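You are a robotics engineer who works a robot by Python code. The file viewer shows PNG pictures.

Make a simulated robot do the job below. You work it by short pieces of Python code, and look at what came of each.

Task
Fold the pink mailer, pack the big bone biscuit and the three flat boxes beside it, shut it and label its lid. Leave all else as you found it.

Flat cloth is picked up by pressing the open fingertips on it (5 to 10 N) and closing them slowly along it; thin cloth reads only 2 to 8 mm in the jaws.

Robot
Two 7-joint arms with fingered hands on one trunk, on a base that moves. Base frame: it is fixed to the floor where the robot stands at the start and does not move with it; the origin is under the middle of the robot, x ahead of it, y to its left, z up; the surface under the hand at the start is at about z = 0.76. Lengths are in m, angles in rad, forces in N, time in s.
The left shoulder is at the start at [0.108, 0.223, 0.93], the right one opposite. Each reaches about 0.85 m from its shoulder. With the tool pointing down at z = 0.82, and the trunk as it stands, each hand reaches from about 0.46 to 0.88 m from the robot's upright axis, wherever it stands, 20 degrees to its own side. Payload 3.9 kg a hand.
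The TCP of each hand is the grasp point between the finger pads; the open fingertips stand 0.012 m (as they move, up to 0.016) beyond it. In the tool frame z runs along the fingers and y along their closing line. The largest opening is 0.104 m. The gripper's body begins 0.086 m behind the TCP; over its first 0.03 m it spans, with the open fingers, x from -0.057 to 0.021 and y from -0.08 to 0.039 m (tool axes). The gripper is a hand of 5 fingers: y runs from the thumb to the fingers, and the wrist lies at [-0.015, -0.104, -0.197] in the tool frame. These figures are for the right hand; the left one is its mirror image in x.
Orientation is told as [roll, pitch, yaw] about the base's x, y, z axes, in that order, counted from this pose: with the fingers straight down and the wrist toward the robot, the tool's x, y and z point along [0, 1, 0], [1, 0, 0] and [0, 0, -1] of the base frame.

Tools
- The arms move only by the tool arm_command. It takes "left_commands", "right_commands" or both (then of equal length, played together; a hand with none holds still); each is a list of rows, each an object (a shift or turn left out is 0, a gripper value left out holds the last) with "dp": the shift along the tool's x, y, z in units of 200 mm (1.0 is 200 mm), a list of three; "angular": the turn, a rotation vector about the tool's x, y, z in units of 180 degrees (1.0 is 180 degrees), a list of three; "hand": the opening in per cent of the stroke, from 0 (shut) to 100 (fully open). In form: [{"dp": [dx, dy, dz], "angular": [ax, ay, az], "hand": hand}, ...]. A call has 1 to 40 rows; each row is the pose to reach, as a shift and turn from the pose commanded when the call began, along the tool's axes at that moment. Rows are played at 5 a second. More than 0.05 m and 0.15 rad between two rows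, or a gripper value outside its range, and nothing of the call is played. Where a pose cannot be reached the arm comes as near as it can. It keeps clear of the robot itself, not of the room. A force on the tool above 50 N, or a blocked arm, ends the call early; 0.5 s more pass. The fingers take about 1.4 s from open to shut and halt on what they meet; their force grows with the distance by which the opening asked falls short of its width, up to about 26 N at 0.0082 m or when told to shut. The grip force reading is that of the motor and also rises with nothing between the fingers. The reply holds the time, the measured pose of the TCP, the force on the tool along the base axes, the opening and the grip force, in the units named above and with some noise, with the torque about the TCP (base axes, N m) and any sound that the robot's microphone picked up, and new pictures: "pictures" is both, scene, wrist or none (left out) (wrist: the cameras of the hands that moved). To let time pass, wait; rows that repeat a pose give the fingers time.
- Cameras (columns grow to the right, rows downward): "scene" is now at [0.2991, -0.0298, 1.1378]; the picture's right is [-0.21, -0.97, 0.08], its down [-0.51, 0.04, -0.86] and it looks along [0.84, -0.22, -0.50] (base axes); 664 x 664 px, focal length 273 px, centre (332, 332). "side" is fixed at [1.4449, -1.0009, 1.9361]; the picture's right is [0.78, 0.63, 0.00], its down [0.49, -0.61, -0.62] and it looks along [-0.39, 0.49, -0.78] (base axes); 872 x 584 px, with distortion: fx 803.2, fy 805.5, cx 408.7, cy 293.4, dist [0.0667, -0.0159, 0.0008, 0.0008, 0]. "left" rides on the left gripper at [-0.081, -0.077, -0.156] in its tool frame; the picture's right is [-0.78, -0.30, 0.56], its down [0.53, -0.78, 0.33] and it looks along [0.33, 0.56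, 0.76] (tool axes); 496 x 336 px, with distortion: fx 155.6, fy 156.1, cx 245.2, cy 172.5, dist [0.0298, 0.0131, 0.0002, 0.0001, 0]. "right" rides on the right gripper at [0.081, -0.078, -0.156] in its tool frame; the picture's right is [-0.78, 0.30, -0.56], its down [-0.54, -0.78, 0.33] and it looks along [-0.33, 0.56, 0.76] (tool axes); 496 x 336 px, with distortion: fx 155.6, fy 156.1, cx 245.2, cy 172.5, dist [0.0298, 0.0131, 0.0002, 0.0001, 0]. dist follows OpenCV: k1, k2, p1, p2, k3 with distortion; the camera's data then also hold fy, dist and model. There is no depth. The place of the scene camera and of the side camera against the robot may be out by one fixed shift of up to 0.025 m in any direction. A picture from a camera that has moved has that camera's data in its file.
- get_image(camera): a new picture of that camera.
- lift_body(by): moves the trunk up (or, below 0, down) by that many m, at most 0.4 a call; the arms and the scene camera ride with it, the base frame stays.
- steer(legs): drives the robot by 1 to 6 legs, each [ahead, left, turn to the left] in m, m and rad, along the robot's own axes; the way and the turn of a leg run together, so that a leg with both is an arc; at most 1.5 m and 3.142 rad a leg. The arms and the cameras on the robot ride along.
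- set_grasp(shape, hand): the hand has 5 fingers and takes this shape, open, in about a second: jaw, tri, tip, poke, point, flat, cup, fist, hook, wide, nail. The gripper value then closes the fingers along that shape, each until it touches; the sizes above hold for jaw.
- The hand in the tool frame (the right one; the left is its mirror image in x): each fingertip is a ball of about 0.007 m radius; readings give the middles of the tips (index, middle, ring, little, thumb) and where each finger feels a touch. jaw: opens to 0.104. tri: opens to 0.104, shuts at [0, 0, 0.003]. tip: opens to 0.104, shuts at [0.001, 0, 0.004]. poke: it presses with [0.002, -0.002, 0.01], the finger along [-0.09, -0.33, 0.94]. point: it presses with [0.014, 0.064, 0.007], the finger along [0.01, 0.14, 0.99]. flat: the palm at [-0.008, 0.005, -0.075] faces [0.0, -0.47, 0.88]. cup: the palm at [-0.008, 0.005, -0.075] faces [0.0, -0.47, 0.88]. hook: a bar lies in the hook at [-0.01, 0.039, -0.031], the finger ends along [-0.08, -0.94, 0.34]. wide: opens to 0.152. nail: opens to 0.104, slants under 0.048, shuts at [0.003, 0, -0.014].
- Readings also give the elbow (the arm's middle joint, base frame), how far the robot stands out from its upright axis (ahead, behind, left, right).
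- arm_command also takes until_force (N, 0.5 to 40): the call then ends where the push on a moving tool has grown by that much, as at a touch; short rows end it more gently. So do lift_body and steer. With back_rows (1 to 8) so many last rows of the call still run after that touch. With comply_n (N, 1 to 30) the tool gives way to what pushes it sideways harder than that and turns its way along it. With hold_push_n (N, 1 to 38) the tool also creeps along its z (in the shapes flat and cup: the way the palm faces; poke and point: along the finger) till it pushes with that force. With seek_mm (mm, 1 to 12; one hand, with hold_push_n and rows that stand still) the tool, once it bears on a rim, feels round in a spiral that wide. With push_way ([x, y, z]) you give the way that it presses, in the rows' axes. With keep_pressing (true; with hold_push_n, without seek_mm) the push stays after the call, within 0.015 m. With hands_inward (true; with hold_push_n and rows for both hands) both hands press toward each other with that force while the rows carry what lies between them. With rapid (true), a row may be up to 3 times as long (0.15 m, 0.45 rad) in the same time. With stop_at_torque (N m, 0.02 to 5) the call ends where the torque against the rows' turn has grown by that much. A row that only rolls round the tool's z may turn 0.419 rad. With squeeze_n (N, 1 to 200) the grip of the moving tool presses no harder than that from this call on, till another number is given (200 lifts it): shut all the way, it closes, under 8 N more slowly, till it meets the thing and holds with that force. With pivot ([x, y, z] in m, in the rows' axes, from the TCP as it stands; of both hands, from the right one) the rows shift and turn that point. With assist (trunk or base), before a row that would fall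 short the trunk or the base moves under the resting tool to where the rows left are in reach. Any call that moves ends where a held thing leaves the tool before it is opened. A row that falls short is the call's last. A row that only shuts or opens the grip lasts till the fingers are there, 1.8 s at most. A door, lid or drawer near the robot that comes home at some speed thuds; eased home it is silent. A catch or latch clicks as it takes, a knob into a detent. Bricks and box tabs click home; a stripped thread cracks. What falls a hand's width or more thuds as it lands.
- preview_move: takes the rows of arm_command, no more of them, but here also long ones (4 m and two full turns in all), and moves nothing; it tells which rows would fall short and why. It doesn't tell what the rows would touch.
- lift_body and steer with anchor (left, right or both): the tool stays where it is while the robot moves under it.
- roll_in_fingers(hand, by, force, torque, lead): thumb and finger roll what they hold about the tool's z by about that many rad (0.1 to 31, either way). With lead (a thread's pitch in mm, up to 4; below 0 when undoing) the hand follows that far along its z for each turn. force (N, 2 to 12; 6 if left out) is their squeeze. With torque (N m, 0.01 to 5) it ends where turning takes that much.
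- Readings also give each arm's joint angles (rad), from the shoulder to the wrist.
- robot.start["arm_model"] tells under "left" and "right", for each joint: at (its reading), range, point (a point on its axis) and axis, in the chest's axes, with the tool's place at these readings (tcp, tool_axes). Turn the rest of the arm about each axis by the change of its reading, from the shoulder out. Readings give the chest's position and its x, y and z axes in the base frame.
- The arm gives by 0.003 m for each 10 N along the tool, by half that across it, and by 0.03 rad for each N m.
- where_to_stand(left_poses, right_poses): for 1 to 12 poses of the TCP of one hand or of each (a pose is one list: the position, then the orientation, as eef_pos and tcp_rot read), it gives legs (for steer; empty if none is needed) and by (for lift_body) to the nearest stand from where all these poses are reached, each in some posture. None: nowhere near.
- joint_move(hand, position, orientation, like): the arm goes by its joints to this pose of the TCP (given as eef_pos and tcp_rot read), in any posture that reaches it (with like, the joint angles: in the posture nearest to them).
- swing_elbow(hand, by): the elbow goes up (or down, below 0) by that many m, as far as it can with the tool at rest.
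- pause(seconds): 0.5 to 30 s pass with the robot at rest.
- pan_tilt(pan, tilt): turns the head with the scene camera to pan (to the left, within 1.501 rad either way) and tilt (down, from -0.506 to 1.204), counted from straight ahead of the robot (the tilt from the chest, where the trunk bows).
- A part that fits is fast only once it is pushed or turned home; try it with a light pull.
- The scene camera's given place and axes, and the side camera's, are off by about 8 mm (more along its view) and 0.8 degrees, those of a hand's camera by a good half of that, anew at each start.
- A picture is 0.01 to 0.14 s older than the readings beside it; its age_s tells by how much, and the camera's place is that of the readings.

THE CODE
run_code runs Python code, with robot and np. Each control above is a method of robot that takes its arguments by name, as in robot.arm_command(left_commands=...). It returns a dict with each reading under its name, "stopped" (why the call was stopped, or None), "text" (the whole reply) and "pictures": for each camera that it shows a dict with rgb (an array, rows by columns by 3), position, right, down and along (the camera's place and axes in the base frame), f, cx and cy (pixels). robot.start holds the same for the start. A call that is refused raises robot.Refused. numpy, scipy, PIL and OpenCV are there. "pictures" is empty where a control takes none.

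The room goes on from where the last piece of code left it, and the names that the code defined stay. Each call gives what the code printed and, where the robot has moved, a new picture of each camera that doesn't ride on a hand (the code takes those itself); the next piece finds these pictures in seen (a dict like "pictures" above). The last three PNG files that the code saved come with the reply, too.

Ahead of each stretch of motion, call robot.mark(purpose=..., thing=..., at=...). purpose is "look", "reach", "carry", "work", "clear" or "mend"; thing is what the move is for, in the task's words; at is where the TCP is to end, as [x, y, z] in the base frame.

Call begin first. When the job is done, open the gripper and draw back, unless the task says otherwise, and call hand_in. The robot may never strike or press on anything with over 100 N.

Request:
begin()

```text
The code runs in /workdir/runs/start0.
time: 0.0
left_eef_pos: [0.4765, 0.0543, 0.8784]
left_tcp_rot: [0.001, 0.002, -0.001]
left_contact_force: [0.7, 0.3, -0.7]
left_moment: [0.01, -0.03, 0.0]
left_finger_gap: 0.1038
left_finger_force: 0.1
left_shape: jaw
left_fingertips: [[-0.0054, 0.058, 0.003], [0.0111, 0.0592, 0.0038], [0.0284, 0.0593, 0.0002], [0.0436, 0.0573, -0.0186], [0.0007, -0.0588, 0.0018]]
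left_joint angles: [1.981, 0.433, -1.086, 2.145, 1.204, -2.012, 1.497]
left_elbow: [0.4089, 0.3437, 0.9554]
right_eef_pos: [0.447, -0.2919, 0.9747]
right_tcp_rot: [0.003, 0.002, 0.001]
right_contact_force: [-0.2, 0.1, 0.3]
right_moment: [0.01, 0.0, 0.0]
right_finger_gap: 0.1037
right_finger_force: 0.1
right_shape: jaw
right_fingertips: [[0.0061, 0.0581, 0.0029], [-0.0105, 0.0588, 0.0043], [-0.0285, 0.0586, 0.0003], [-0.0431, 0.0563, -0.0187], [0.0001, -0.0597, 0.0019]]
right_joint angles: [0.483, 2.189, 0.443, 2.108, 1.97, -1.182, 0.749]
right_elbow: [0.1, -0.4866, 1.1273]
trunk travel left (down, up): [-0.075, 0.316]
robot x, y, heading: [0.0039, -0.0045, 0.003]
stands out: [0.551, 0.452, 0.415, 0.567]
chest position: [0.0725, -0.0015, 0.9426]
chest axes: [[0.9377, 0.0004, -0.3476], [0.0, 1.0, 0.0011], [0.3476, -0.001, 0.9377]]
head pan, tilt: [-0.225, 0.182]
at 0 s; pictures: scene, side
```

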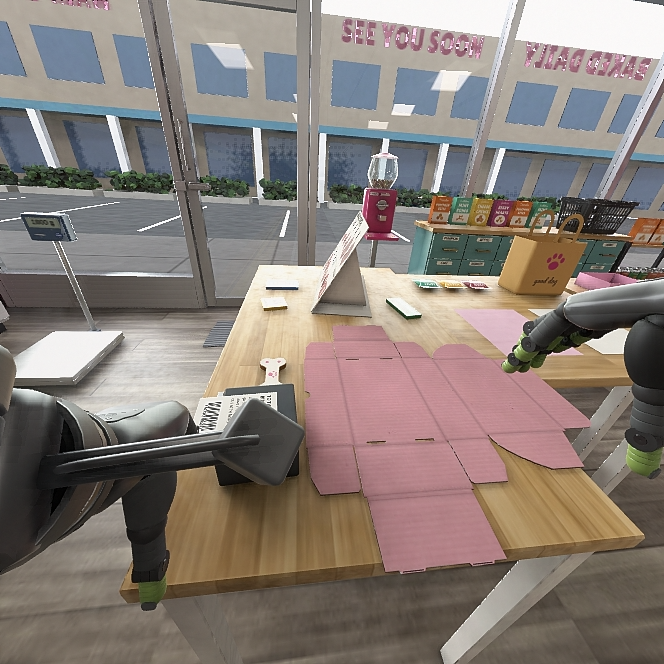

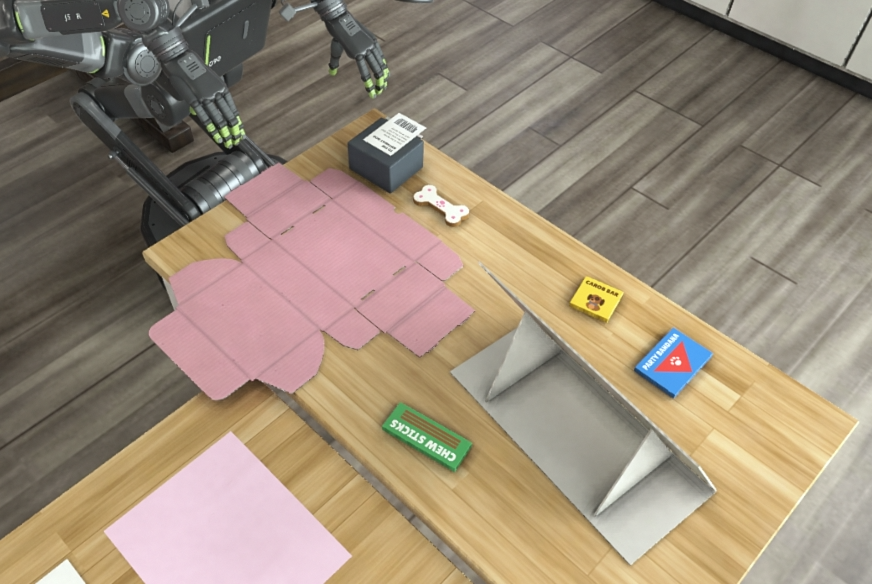

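```python
import cv2, json
from PIL import Image
print(robot.start.keys())
print(robot.start['text'])
for k,v in robot.start['pictures'].items():
    print(k,{a:(b if a!='rgb' else b.shape) for a,b in v.items()})
print(json.dumps(robot.start['arm_model'],default=lambda o:o.tolist()))
P0=robot.start['pictures']
def crop(p,box,s,name):
    im=Image.fromarray(p['rgb'] if isinstance(p,dict) else p).crop(box)
    im=im.resize((int(im.width*s),int(im.height*s)),Image.BICUBIC); im.save(name)
crop(P0['scene'],(170,190,664,600),2.4,'a.png')
crop(P0['side'],(120,80,520,420),3,'b.png')
crop(P0['side'],(360,230,760,584),3,'c.png')
print([m for m in dir(robot) if not m.startswith('_')])
```

```text
dict_keys(['stopped', 'text', 'time', 'left_eef_pos', 'left_tcp_rot', 'left_contact_force', 'left_moment', 'left_finger_gap', 'left_finger_force', 'left_shape', 'left_fingertips', 'left_joint angles', 'left_elbow', 'right_eef_pos', 'right_tcp_rot', 'right_contact_force', 'right_moment', 'right_finger_gap', 'right_finger_force', 'right_shape', 'right_fingertips', 'right_joint angles', 'right_elbow', 'trunk travel left (down, up)', 'robot x, y, heading', 'stands out', 'chest position', 'chest axes', 'head pan, tilt', 'pictures', 'arm_model'])
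time: 0.0
left_eef_pos: [0.4765, 0.0543, 0.8784]
left_tcp_rot: [0.001, 0.002, -0.001]
left_contact_force: [0.7, 0.3, -0.7]
left_moment: [0.01, -0.03, 0.0]
left_finger_gap: 0.1038
left_finger_force: 0.1
left_shape: jaw
left_fingertips: [[-0.0054, 0.058, 0.003], [0.0111, 0.0592, 0.0038], [0.0284, 0.0593, 0.0002], [0.0436, 0.0573, -0.0186], [0.0007, -0.0588, 0.0018]]
left_joint angles: [1.981, 0.433, -1.086, 2.145, 1.204, -2.012, 1.497]
left_elbow: [0.4089, 0.3437, 0.9554]
right_eef_pos: [0.447, -0.2919, 0.9747]
right_tcp_rot: [0.003, 0.002, 0.001]
right_contact_force: [-0.2, 0.1, 0.3]
right_moment: [0.01, 0.0, 0.0]
right_finger_gap: 0.1037
right_finger_force: 0.1
right_shape: jaw
right_fingertips: [[0.0061, 0.0581, 0.0029], [-0.0105, 0.0588, 0.0043], [-0.0285, 0.0586, 0.0003], [-0.0431, 0.0563, -0.0187], [0.0001, -0.0597, 0.0019]]
right_joint angles: [0.483, 2.189, 0.443, 2.108, 1.97, -1.182, 0.749]
right_elbow: [0.1, -0.4866, 1.1273]
trunk travel left (down, up): [-0.075, 0.316]
robot x, y, heading: [0.0039, -0.0045, 0.003]
stands out: [0.551, 0.452, 0.415, 0.567]
chest position: [0.0725, -0.0015, 0.9426]
chest axes: [[0.9377, 0.0004, -0.3476], [0.0, 1.0, 0.0011], [0.3476, -0.001, 0.9377]]
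head pan, tilt: [-0.225, 0.182]
scene {'position': array([ 0.2991, -0.0298,  1.1378]), 'right': array([-0.2094, -0.9748,  0.0766]), 'down': array([-0.507 ,  0.0413, -0.861 ]), 'along': array([ 0.8362, -0.2191, -0.5028]), 'f': 273.1, 'cx': 332.0, 'cy': 332.0, 'age_s': 0.104, 'rgb': (664, 664, 3)}
right {'position': array([ 0.369 , -0.2125,  1.1297]), 'right': array([ 0.2982, -0.7764,  0.5552]), 'down': array([-0.7768, -0.5354, -0.3316]), 'along': array([ 0.5546, -0.3324, -0.7628]), 'f': 155.6, 'cx': 245.2, 'cy': 172.5, 'fy': 156.1, 'dist': array([0.0298, 0.0131, 0.0002, 0.0001, 0.    ]), 'model': 'radial', 'age_s': 0.094, 'rgb': (336, 496, 3)}
left {'position': array([ 0.3969, -0.0268,  1.0355]), 'right': array([-0.296 , -0.7756, -0.5575]), 'down': array([-0.7774,  0.5348, -0.331 ]), 'along': array([ 0.5549,  0.3354, -0.7613]), 'f': 155.6, 'cx': 245.2, 'cy': 172.5, 'fy': 156.1, 'dist': array([0.0298, 0.0131, 0.0002, 0.0001, 0.    ]), 'model': 'radial', 'age_s': 0.087, 'rgb': (336, 496, 3)}
side {'position': array([ 1.4449, -1.0009,  1.9361]), 'right': array([0.7797, 0.6262, 0.    ]), 'down': array([ 0.4901, -0.6102, -0.6225]), 'along': array([-0.3898,  0.4853, -0.7826]), 'f': 803.2, 'cx': 408.7, 'cy': 293.4, 'fy': 805.5, 'dist': array([ 0.0667, -0.0159,  0.0008,  0.0008,  0.    ]), 'model': 'radial', 'age_s': 0.09, 'rgb': (584, 872, 3)}
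{"left": {"at": [1.98112, 0.43302, -1.08507, 2.14571, 1.20445, -2.01271, 1.49819], "range": [[-1.15192, 2.96706], [-0.40143, 2.56563], [-2.56563, 2.56563], [0.03491, 2.51327], [-2.86234, 2.86234], [-2.00713, 2.00713], [-3.00197, 3.00197]], "point": [[0.0377, 0.1545, -0.0001], [0.0377, 0.224, -0.0002], [0.1195, 0.2653, 0.0356], [0.3132, 0.3455, 0.1305], [0.2975, 0.2566, 0.1706], [0.2308, 0.0712, 0.2296], [0.2771, 0.0712, 0.1999]], "axis": [[-0.0004, -1.0, 0.001], [-0.4011, 0.0011, 0.916], [-0.8317, -0.4196, -0.3637], [0.534, -0.4246, -0.7311], [0.3244, 0.9015, -0.2866], [-0.5378, -0.0736, -0.8399], [-0.8422, 0.0001, 0.5392]], "slides": [false, false, false, false, false, false, false], "tcp": [0.3973, 0.0561, 0.081], "tool_axes": [[-0.0005, 1.0, -0.001], [0.9375, 0.0008, 0.3481], [0.3481, -0.0007, -0.9375]]}, "right": {"at": [0.48381, 2.18794, 0.44279, 2.10766, 1.97048, -1.18176, 0.74892], "range": [[-1.15192, 2.96706], [-0.40143, 2.56563], [-2.56563, 2.56563], [0.03491, 2.51327], [-2.86234, 2.86234], [-2.00713, 2.00713], [-3.00197, 3.00197]], "point": [[0.0376, -0.1525, 0.0002], [0.0376, -0.2221, 0.0003], [0.011, -0.3022, 0.0506], [-0.0384, -0.4841, 0.1828], [0.0297, -0.4345, 0.2345], [0.1705, -0.3049, 0.3097], [0.2168, -0.305, 0.2801]], "axis": [[-0.0004, -1.0, 0.001], [-0.8841, -0.0001, -0.4673], [-0.2707, -0.8149, 0.5124], [-0.7229, 0.5236, 0.4508], [0.6847, 0.6302, 0.366], [0.3665, -0.7318, 0.5745], [0.8426, -0.0008, -0.5386]], "slides": [false, false, false, false, false, false, false], "tcp": [0.3372, -0.2902, 0.1613], "tool_axes": [[0.0003, 1.0, -0.0011], [0.9372, 0.0001, 0.3488], [0.3488, -0.0011, -0.9372]]}}
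['Refused', 'start']
at 0 s; pictures: a.png, b.png, c.png
```

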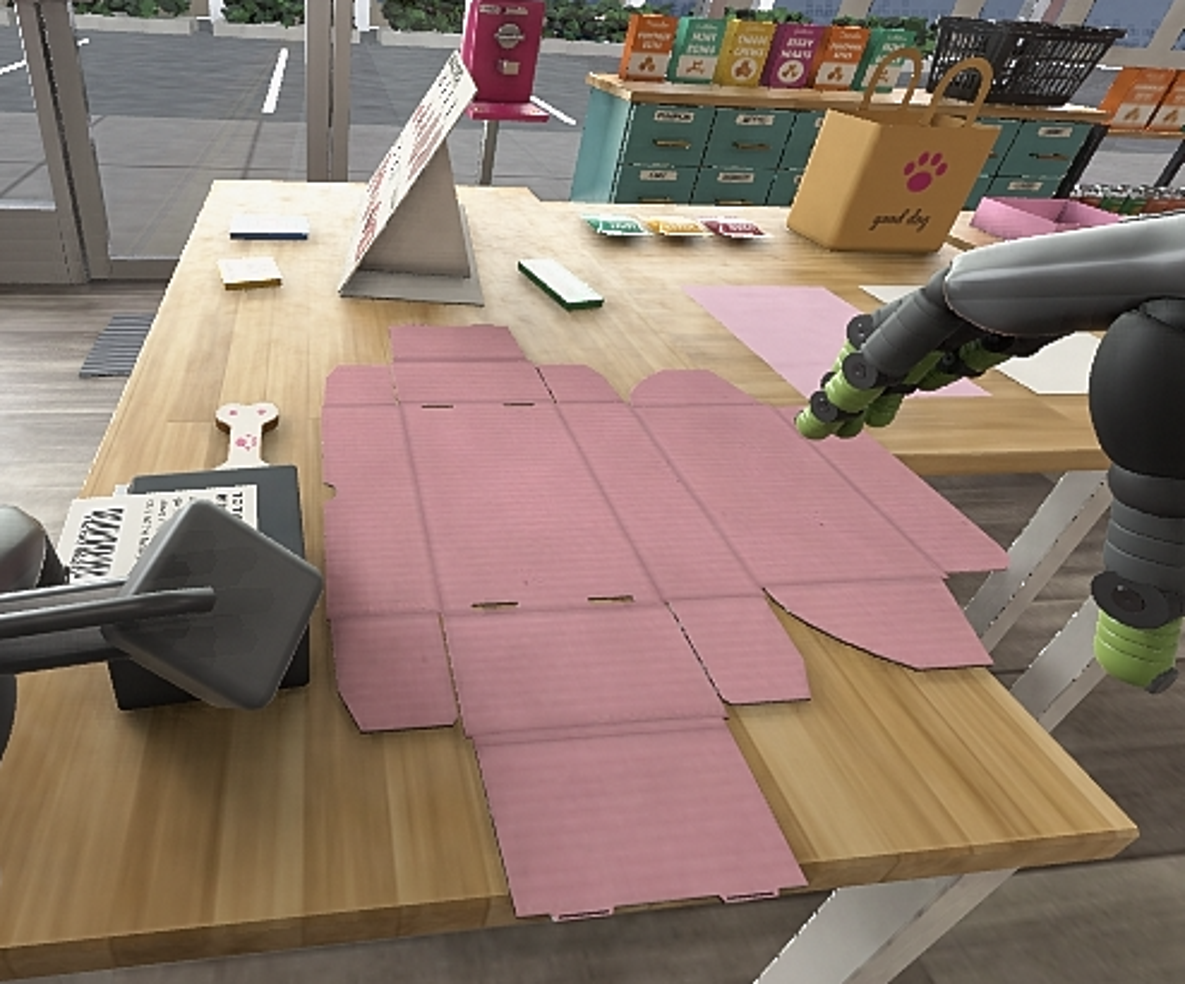

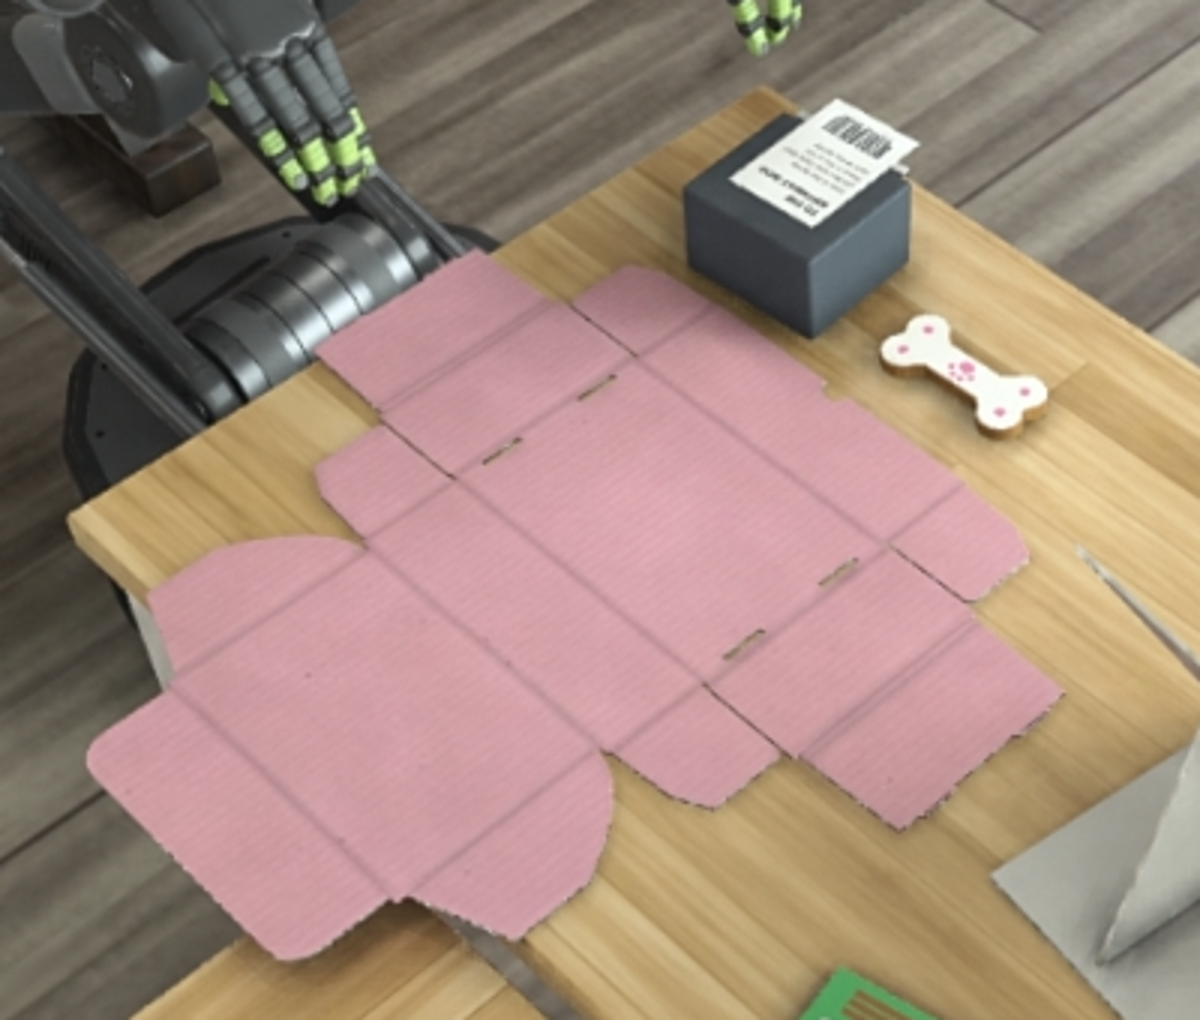

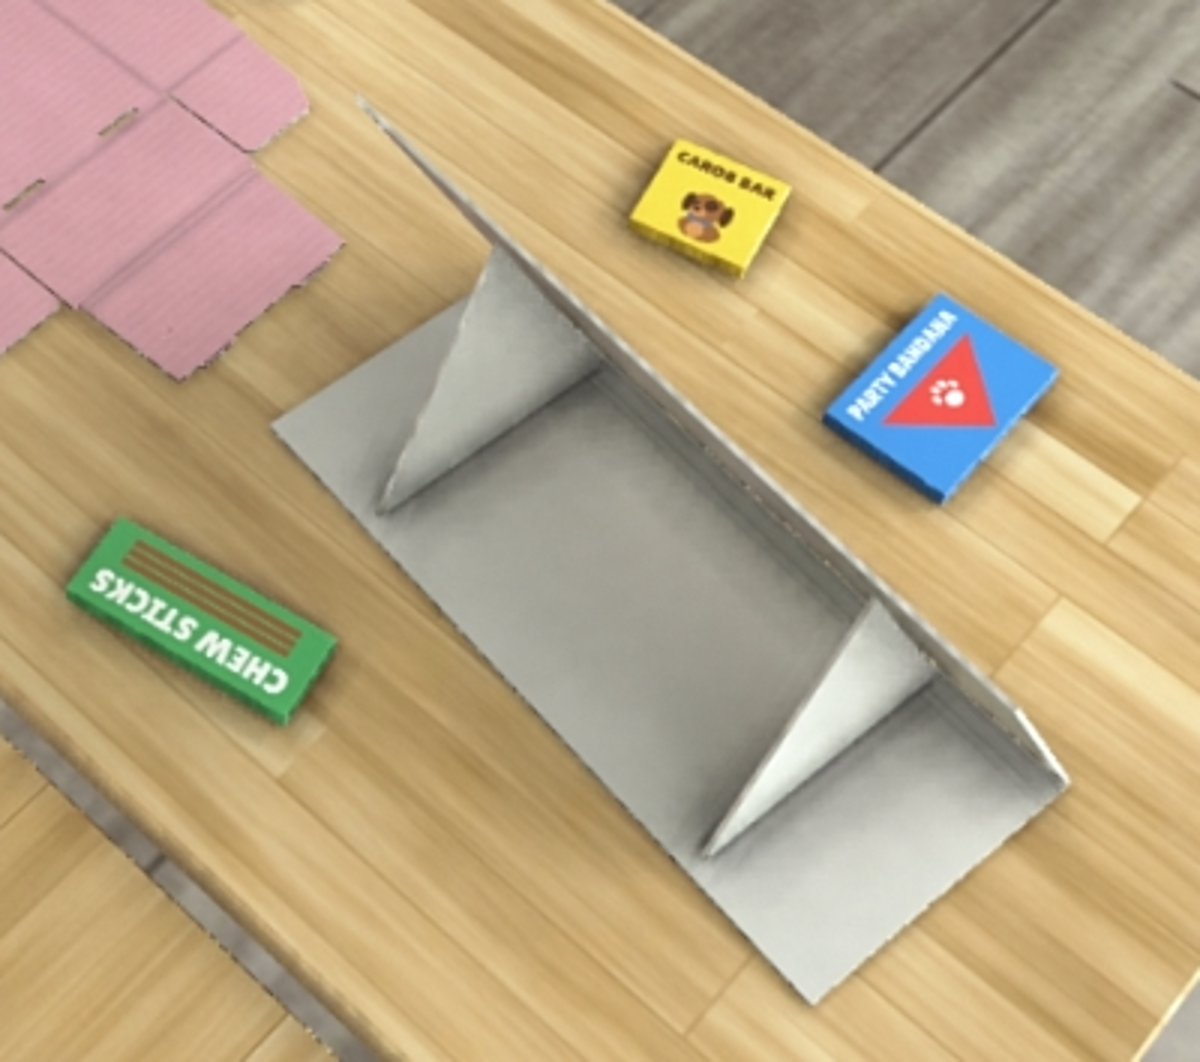

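```python
def K_of(p):
    return np.array([[p['f'],0,p['cx']],[0,p.get('fy',p['f']),p['cy']],[0,0,1.]])
def D_of(p):
    return np.array(p.get('dist',np.zeros(5)),float)
def R_of(p):
    R=np.array([p['right'],p['down'],p['along']],float)
    U,S,Vt=np.linalg.svd(R); return U@Vt
def proj(p,X):
    X=np.atleast_2d(np.array(X,float)); c=(X-p['position'])@R_of(p).T
    x=c[:,0]/c[:,2]; y=c[:,1]/c[:,2]; k1,k2,p1,p2,k3=D_of(p)
    r2=x*x+y*y; g=1+k1*r2+k2*r2*r2+k3*r2**3
    xd=x*g+2*p1*x*y+p2*(r2+2*x*x); yd=y*g+p1*(r2+2*y*y)+2*p2*x*y
    uv=np.stack([xd*p['f']+p['cx'],yd*p.get('fy',p['f'])+p['cy']],1)
    uv[c[:,2]<=0.005]=-1e4
    return uv
def ray(p,uv):
    n=cv2.undistortPoints(np.array(uv,float).reshape(-1,1,2),K_of(p),D_of(p)).reshape(-1,2)
    d=np.c_[n,np.ones(len(n))]@R_of(p); return d/np.linalg.norm(d,axis=1)[:,None]
def onz(p,uv,z):
    d=ray(p,uv); t=(z-p['position'][2])/d[:,2]; return p['position']+d*t[:,None]
def tri(obs):
    A=np.zeros((3,3));b=np.zeros(3)
    for p,uv in obs:
        d=ray(p,uv)[0]; M=np.eye(3)-np.outer(d,d); A+=M; b+=M@p['position']
    X=np.linalg.solve(A,b)
    return X,[np.linalg.norm(np.cross(ray(p,uv)[0],X-p['position'])) for p,uv in obs]
def top(p,z,xr,yr,res=0.001,name=None,grid=0.05):
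    xs=np.arange(xr[1],xr[0],-res); ys=np.arange(yr[1],yr[0],-res)
    X,Y=np.meshgrid(xs,ys,indexing='ij')
    uv=proj(p,np.stack([X.ravel(),Y.ravel(),np.full(X.size,z)],1)).astype(np.float32)
    im=cv2.remap(p['rgb'],uv[:,0].reshape(X.shape)-0.5,uv[:,1].reshape(X.shape)-0.5,cv2.INTER_CUBIC)
    im=np.ascontiguousarray(im)
    if grid:
        ov=im.copy()
        for x in np.arange(np.ceil(xr[0]/grid)*grid,xr[1],grid):
            r=int(round((xr[1]-x)/res)); cv2.line(ov,(0,r),(im.shape[1],r),(0,0,255),1); cv2.putText(im,'%.2f'%x,(2,r-2),0,0.4,(0,0,0),1);cv2.putText(ov,'%.2f'%x,(2,r-2),0,0.4,(0,0,0),1)
        for y in np.arange(np.ceil(yr[0]/grid)*grid,yr[1],grid):
            c=int(round((yr[1]-y)/res)); cv2.line(ov,(c,0),(c,im.shape[0]),(0,0,255),1); cv2.putText(im,'%.2f'%y,(c+2,12),0,0.4,(0,0,0),1);cv2.putText(ov,'%.2f'%y,(c+2,12),0,0.4,(0,0,0),1)
        im=cv2.addWeighted(im,0.8,ov,0.2,0)
    if name: Image.fromarray(im).save(name)
    return im
top(P0['scene'],0.76,(0.35,1.6),(-0.7,0.3),0.001,'a.png')
top(P0['side'],0.76,(0.35,1.6),(-0.7,0.3),0.001,'b.png')
im=np.vstack([P0['left']['rgb'],P0['right']['rgb']]); crop(im,(0,0,496,672),2,'c.png')
```

```text
at 0 s; pictures: a.png, b.png, c.png
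```

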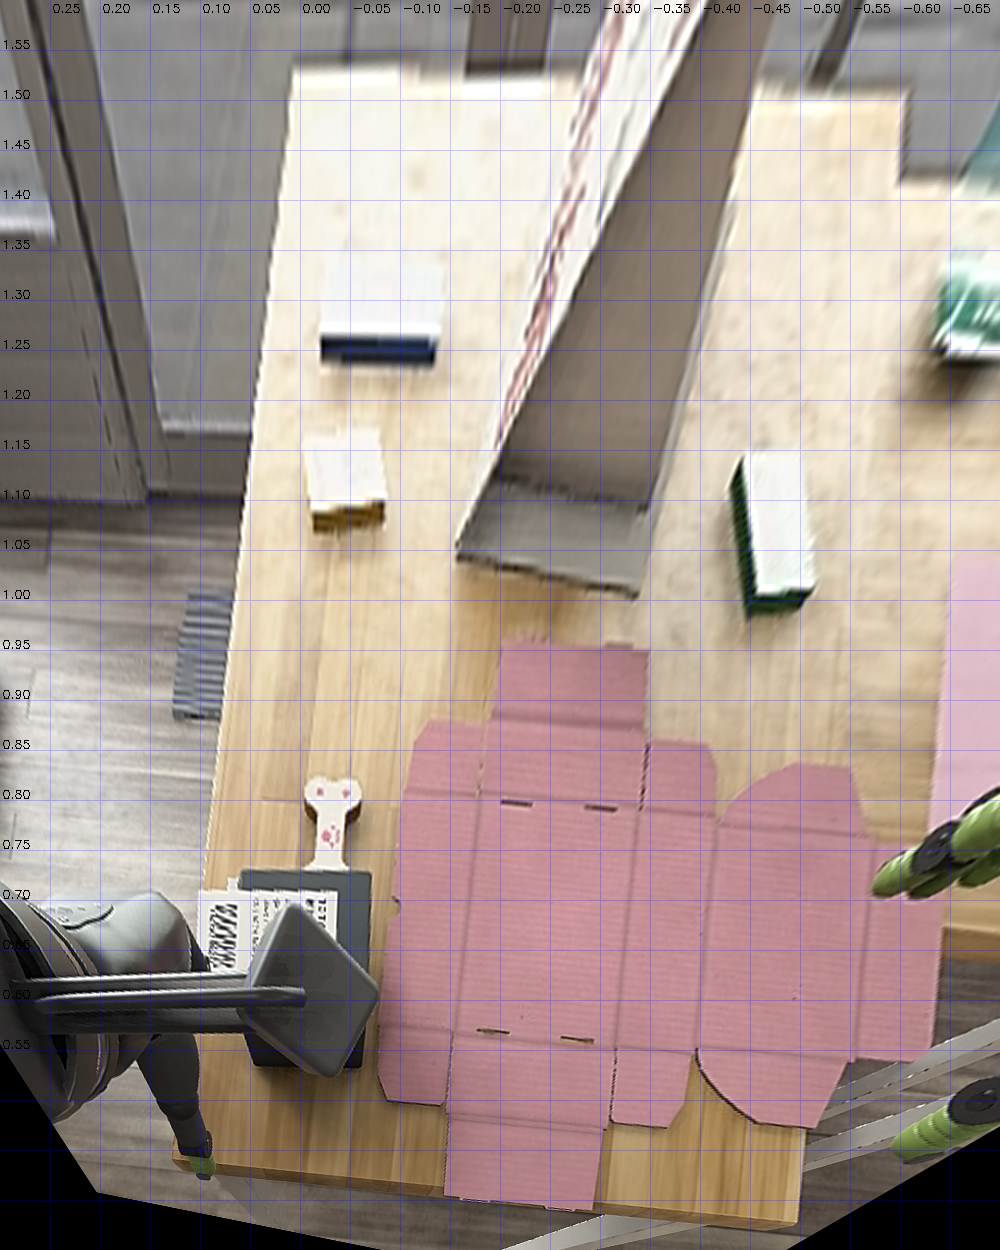

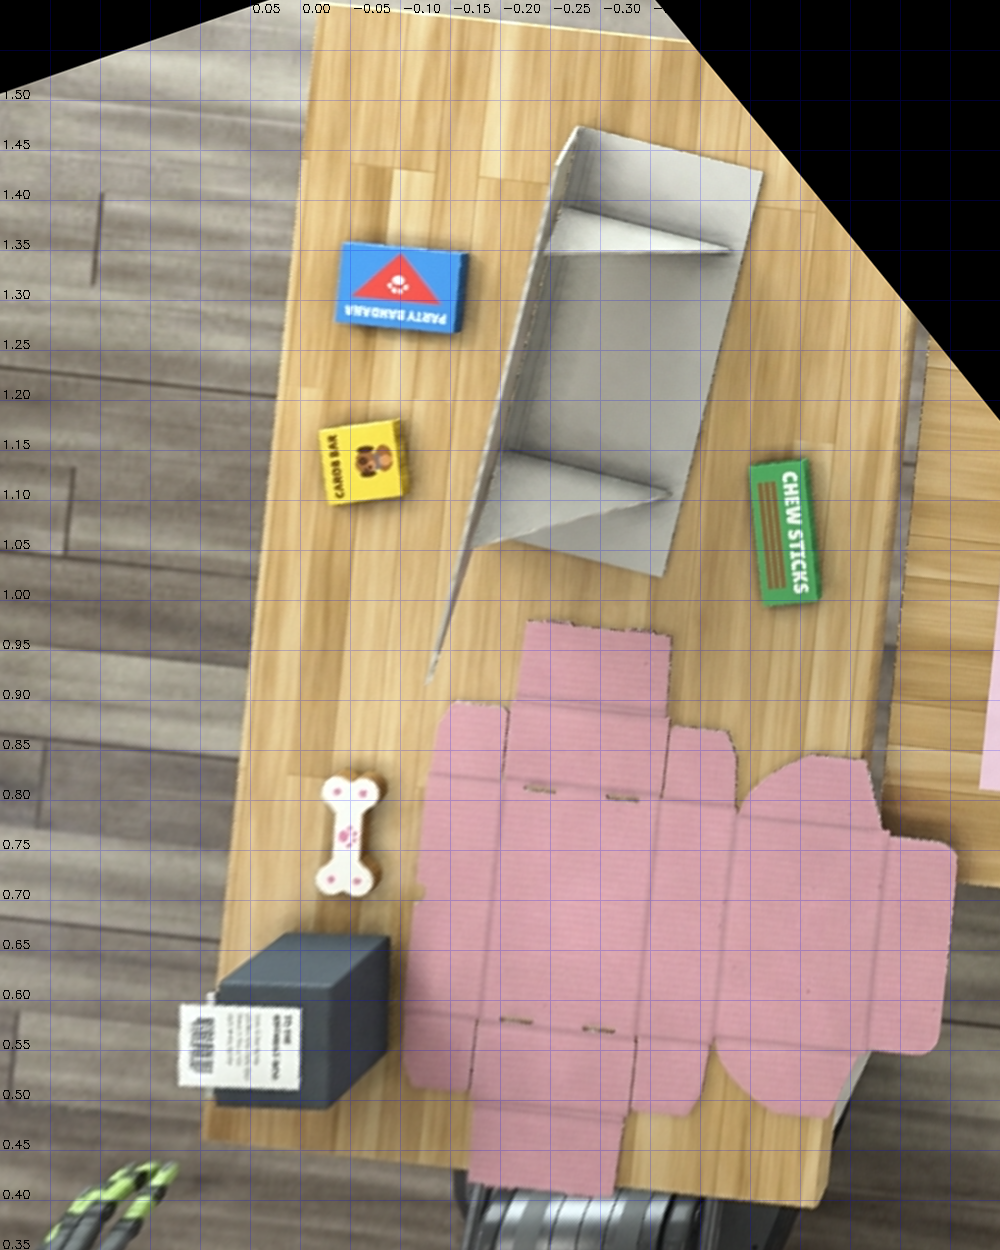

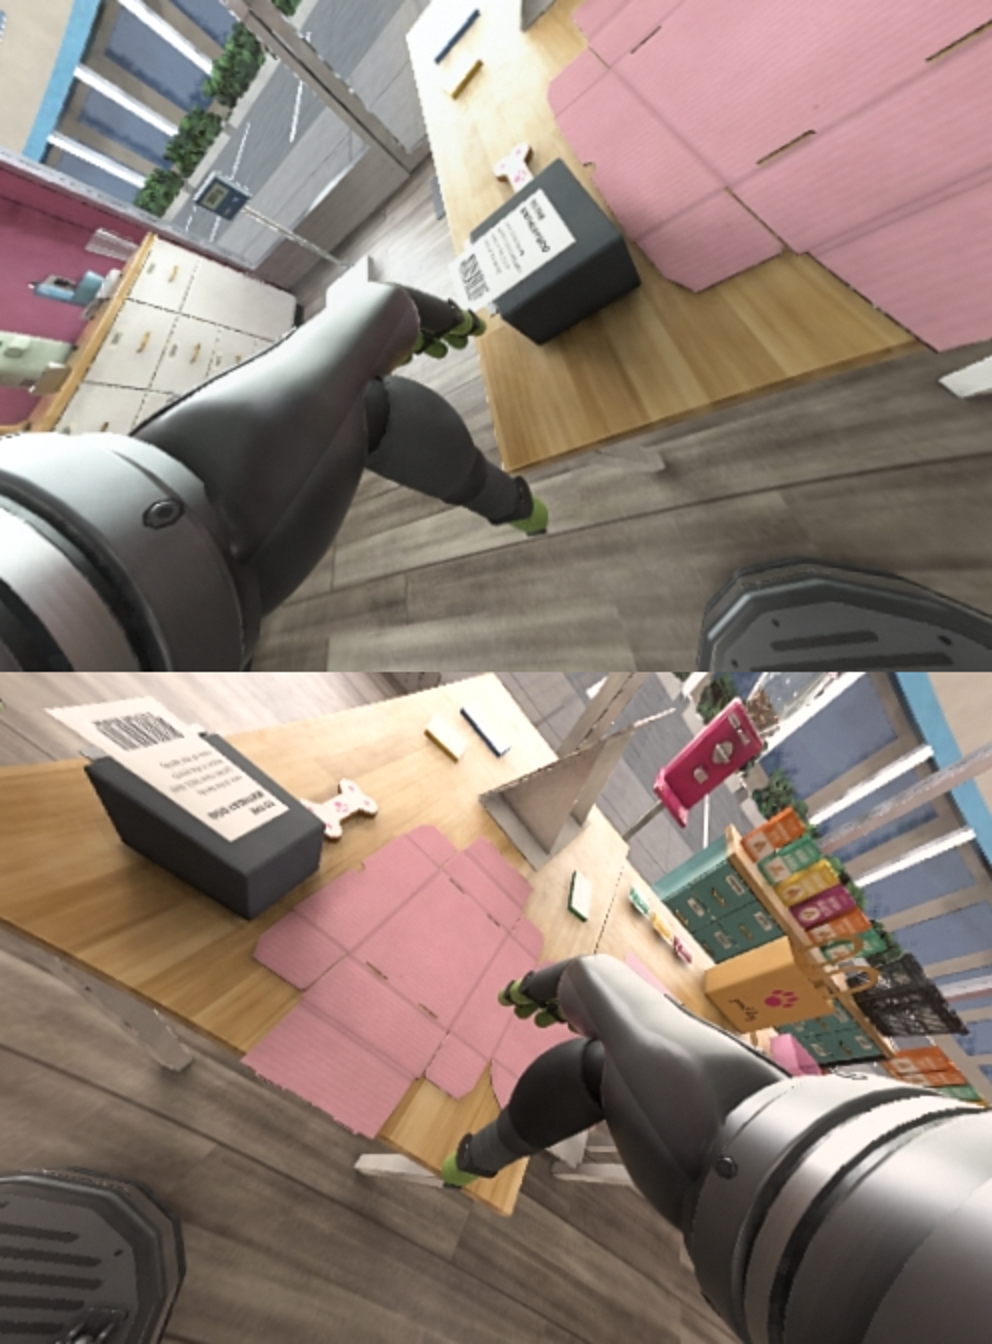

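```python
def grab(cam,n=4):
    acc=[];p=None
    for i in range(n):
        r=robot.get_image(camera=cam); p=dict(r['pictures'][cam]); acc.append(p['rgb'].astype(np.float32))
    p['rgb']=np.clip(np.mean(acc,0)+0.5,0,255).astype(np.uint8); return p
r=robot.get_image(camera='scene'); print(r['text']); print(r.keys())
A={c:grab(c) for c in ['scene','side','left','right']}
def cropg(p,box,s,name=None,step=10):
    im=Image.fromarray(p['rgb'] if isinstance(p,dict) else p).crop(box)
    im=np.array(im.resize((int(im.width*s),int(im.height*s)),Image.BICUBIC))
    for u in range(int(np.ceil(box[0]/step))*step,box[2],step):
        x=int((u-box[0])*s); cv2.line(im,(x,0),(x,6),(255,255,0),1)
        if u%(2*step)==0: cv2.putText(im,str(u),(x-10,18),0,0.4,(0,0,255),1)
    for v in range(int(np.ceil(box[1]/step))*step,box[3],step):
        y=int((v-box[1])*s); cv2.line(im,(0,y),(6,y),(255,255,0),1)
        if v%(2*step)==0: cv2.putText(im,str(v),(8,y+4),0,0.4,(0,0,255),1)
    if name: Image.fromarray(im).save(name)
    return im
cropg(A['scene'],(290,310,610,590),4,'a.png')
cropg(A['left'],(200,0,496,250),4,'b.png')
cropg(A['right'],(0,0,320,280),4,'c.png')
```

```text
taken
dict_keys(['stopped', 'text', 'taken', 'pictures'])
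at 0 s; pictures: a.png, b.png, c.png
```

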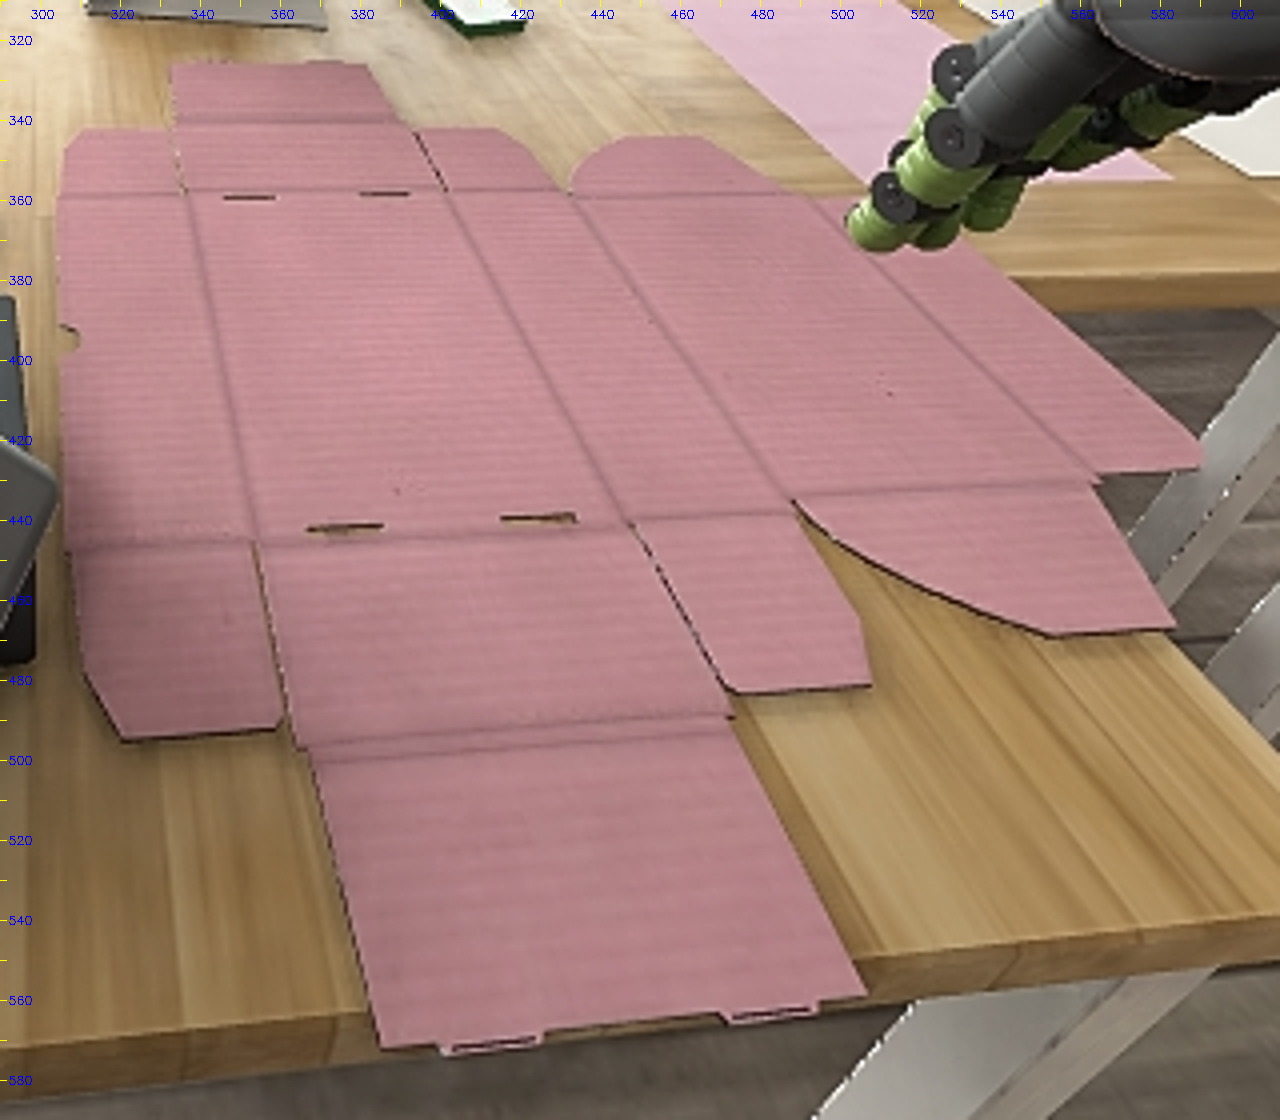

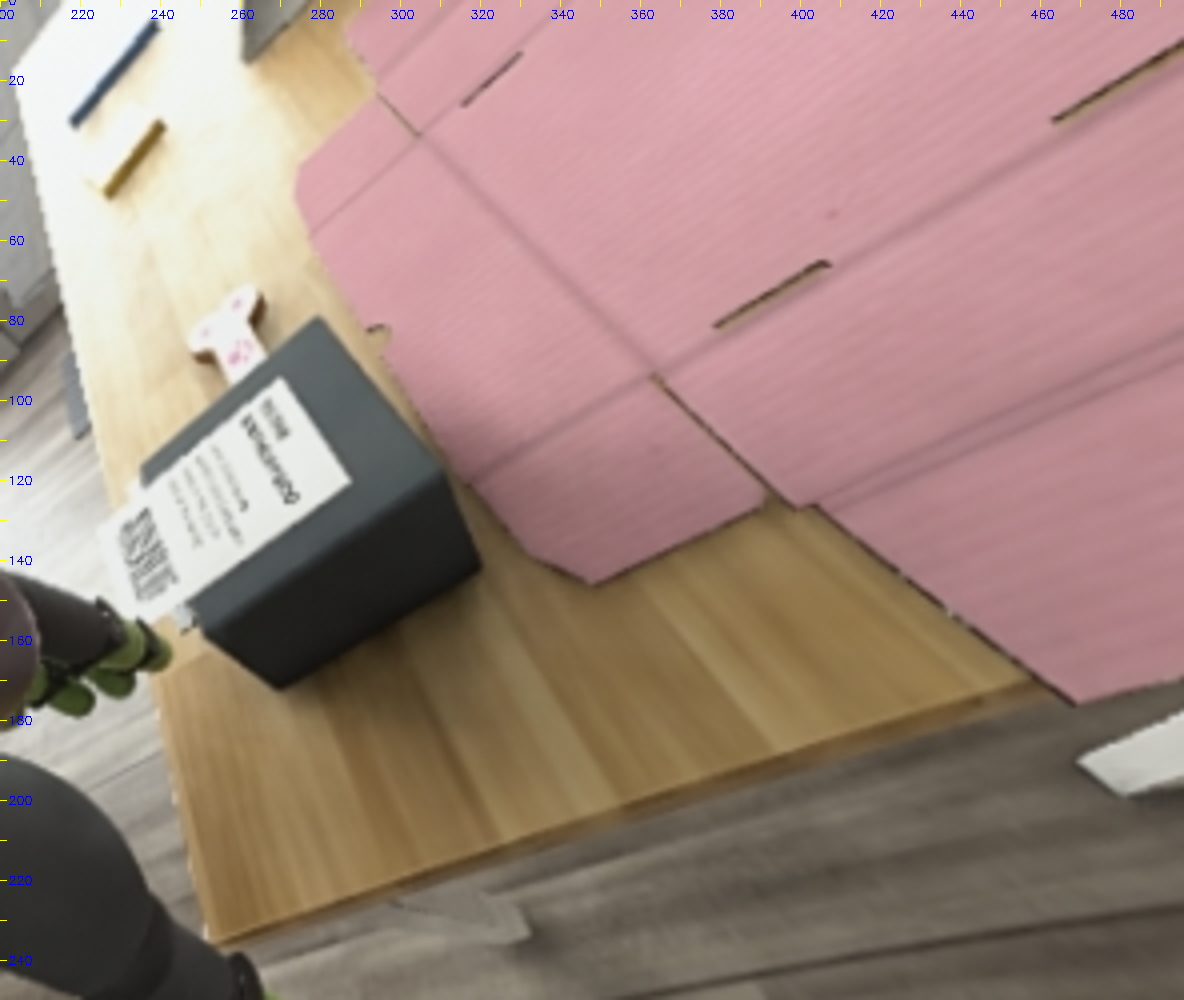

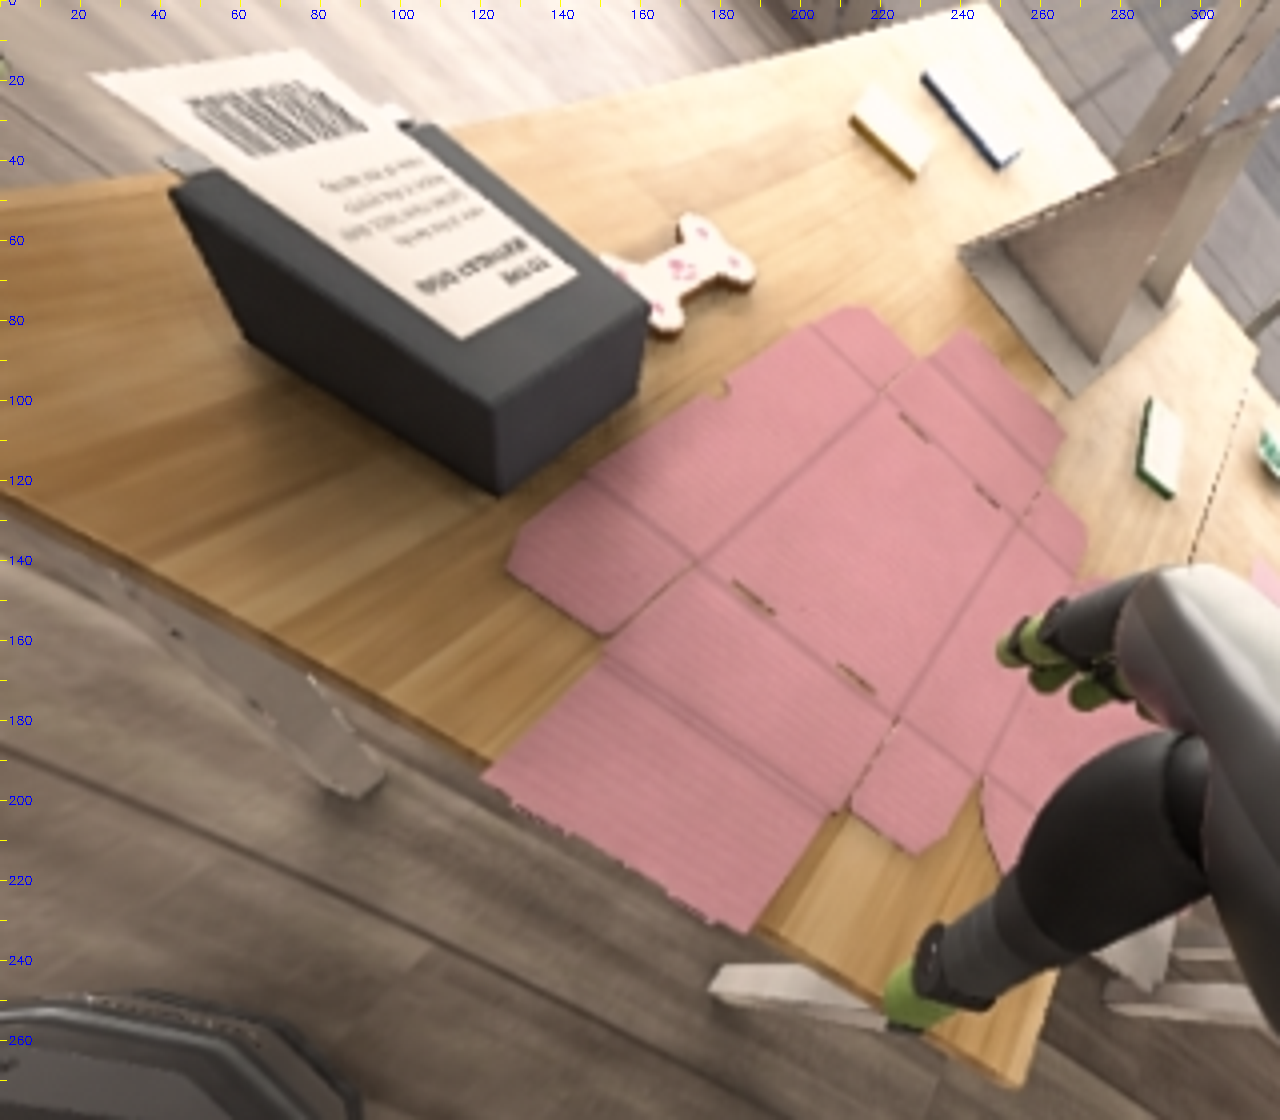

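```python
cropg(A['side'],(135,150,485,410),4,'a.png')
cropg(A['side'],(330,95,490,240),7,'b.png')
top(A['left'],0.0,(-1.0,3.0),(-1.0,3.0),0.004,'c.png',grid=0.25);
```

```text
at 0 s; pictures: a.png, b.png, c.png
```

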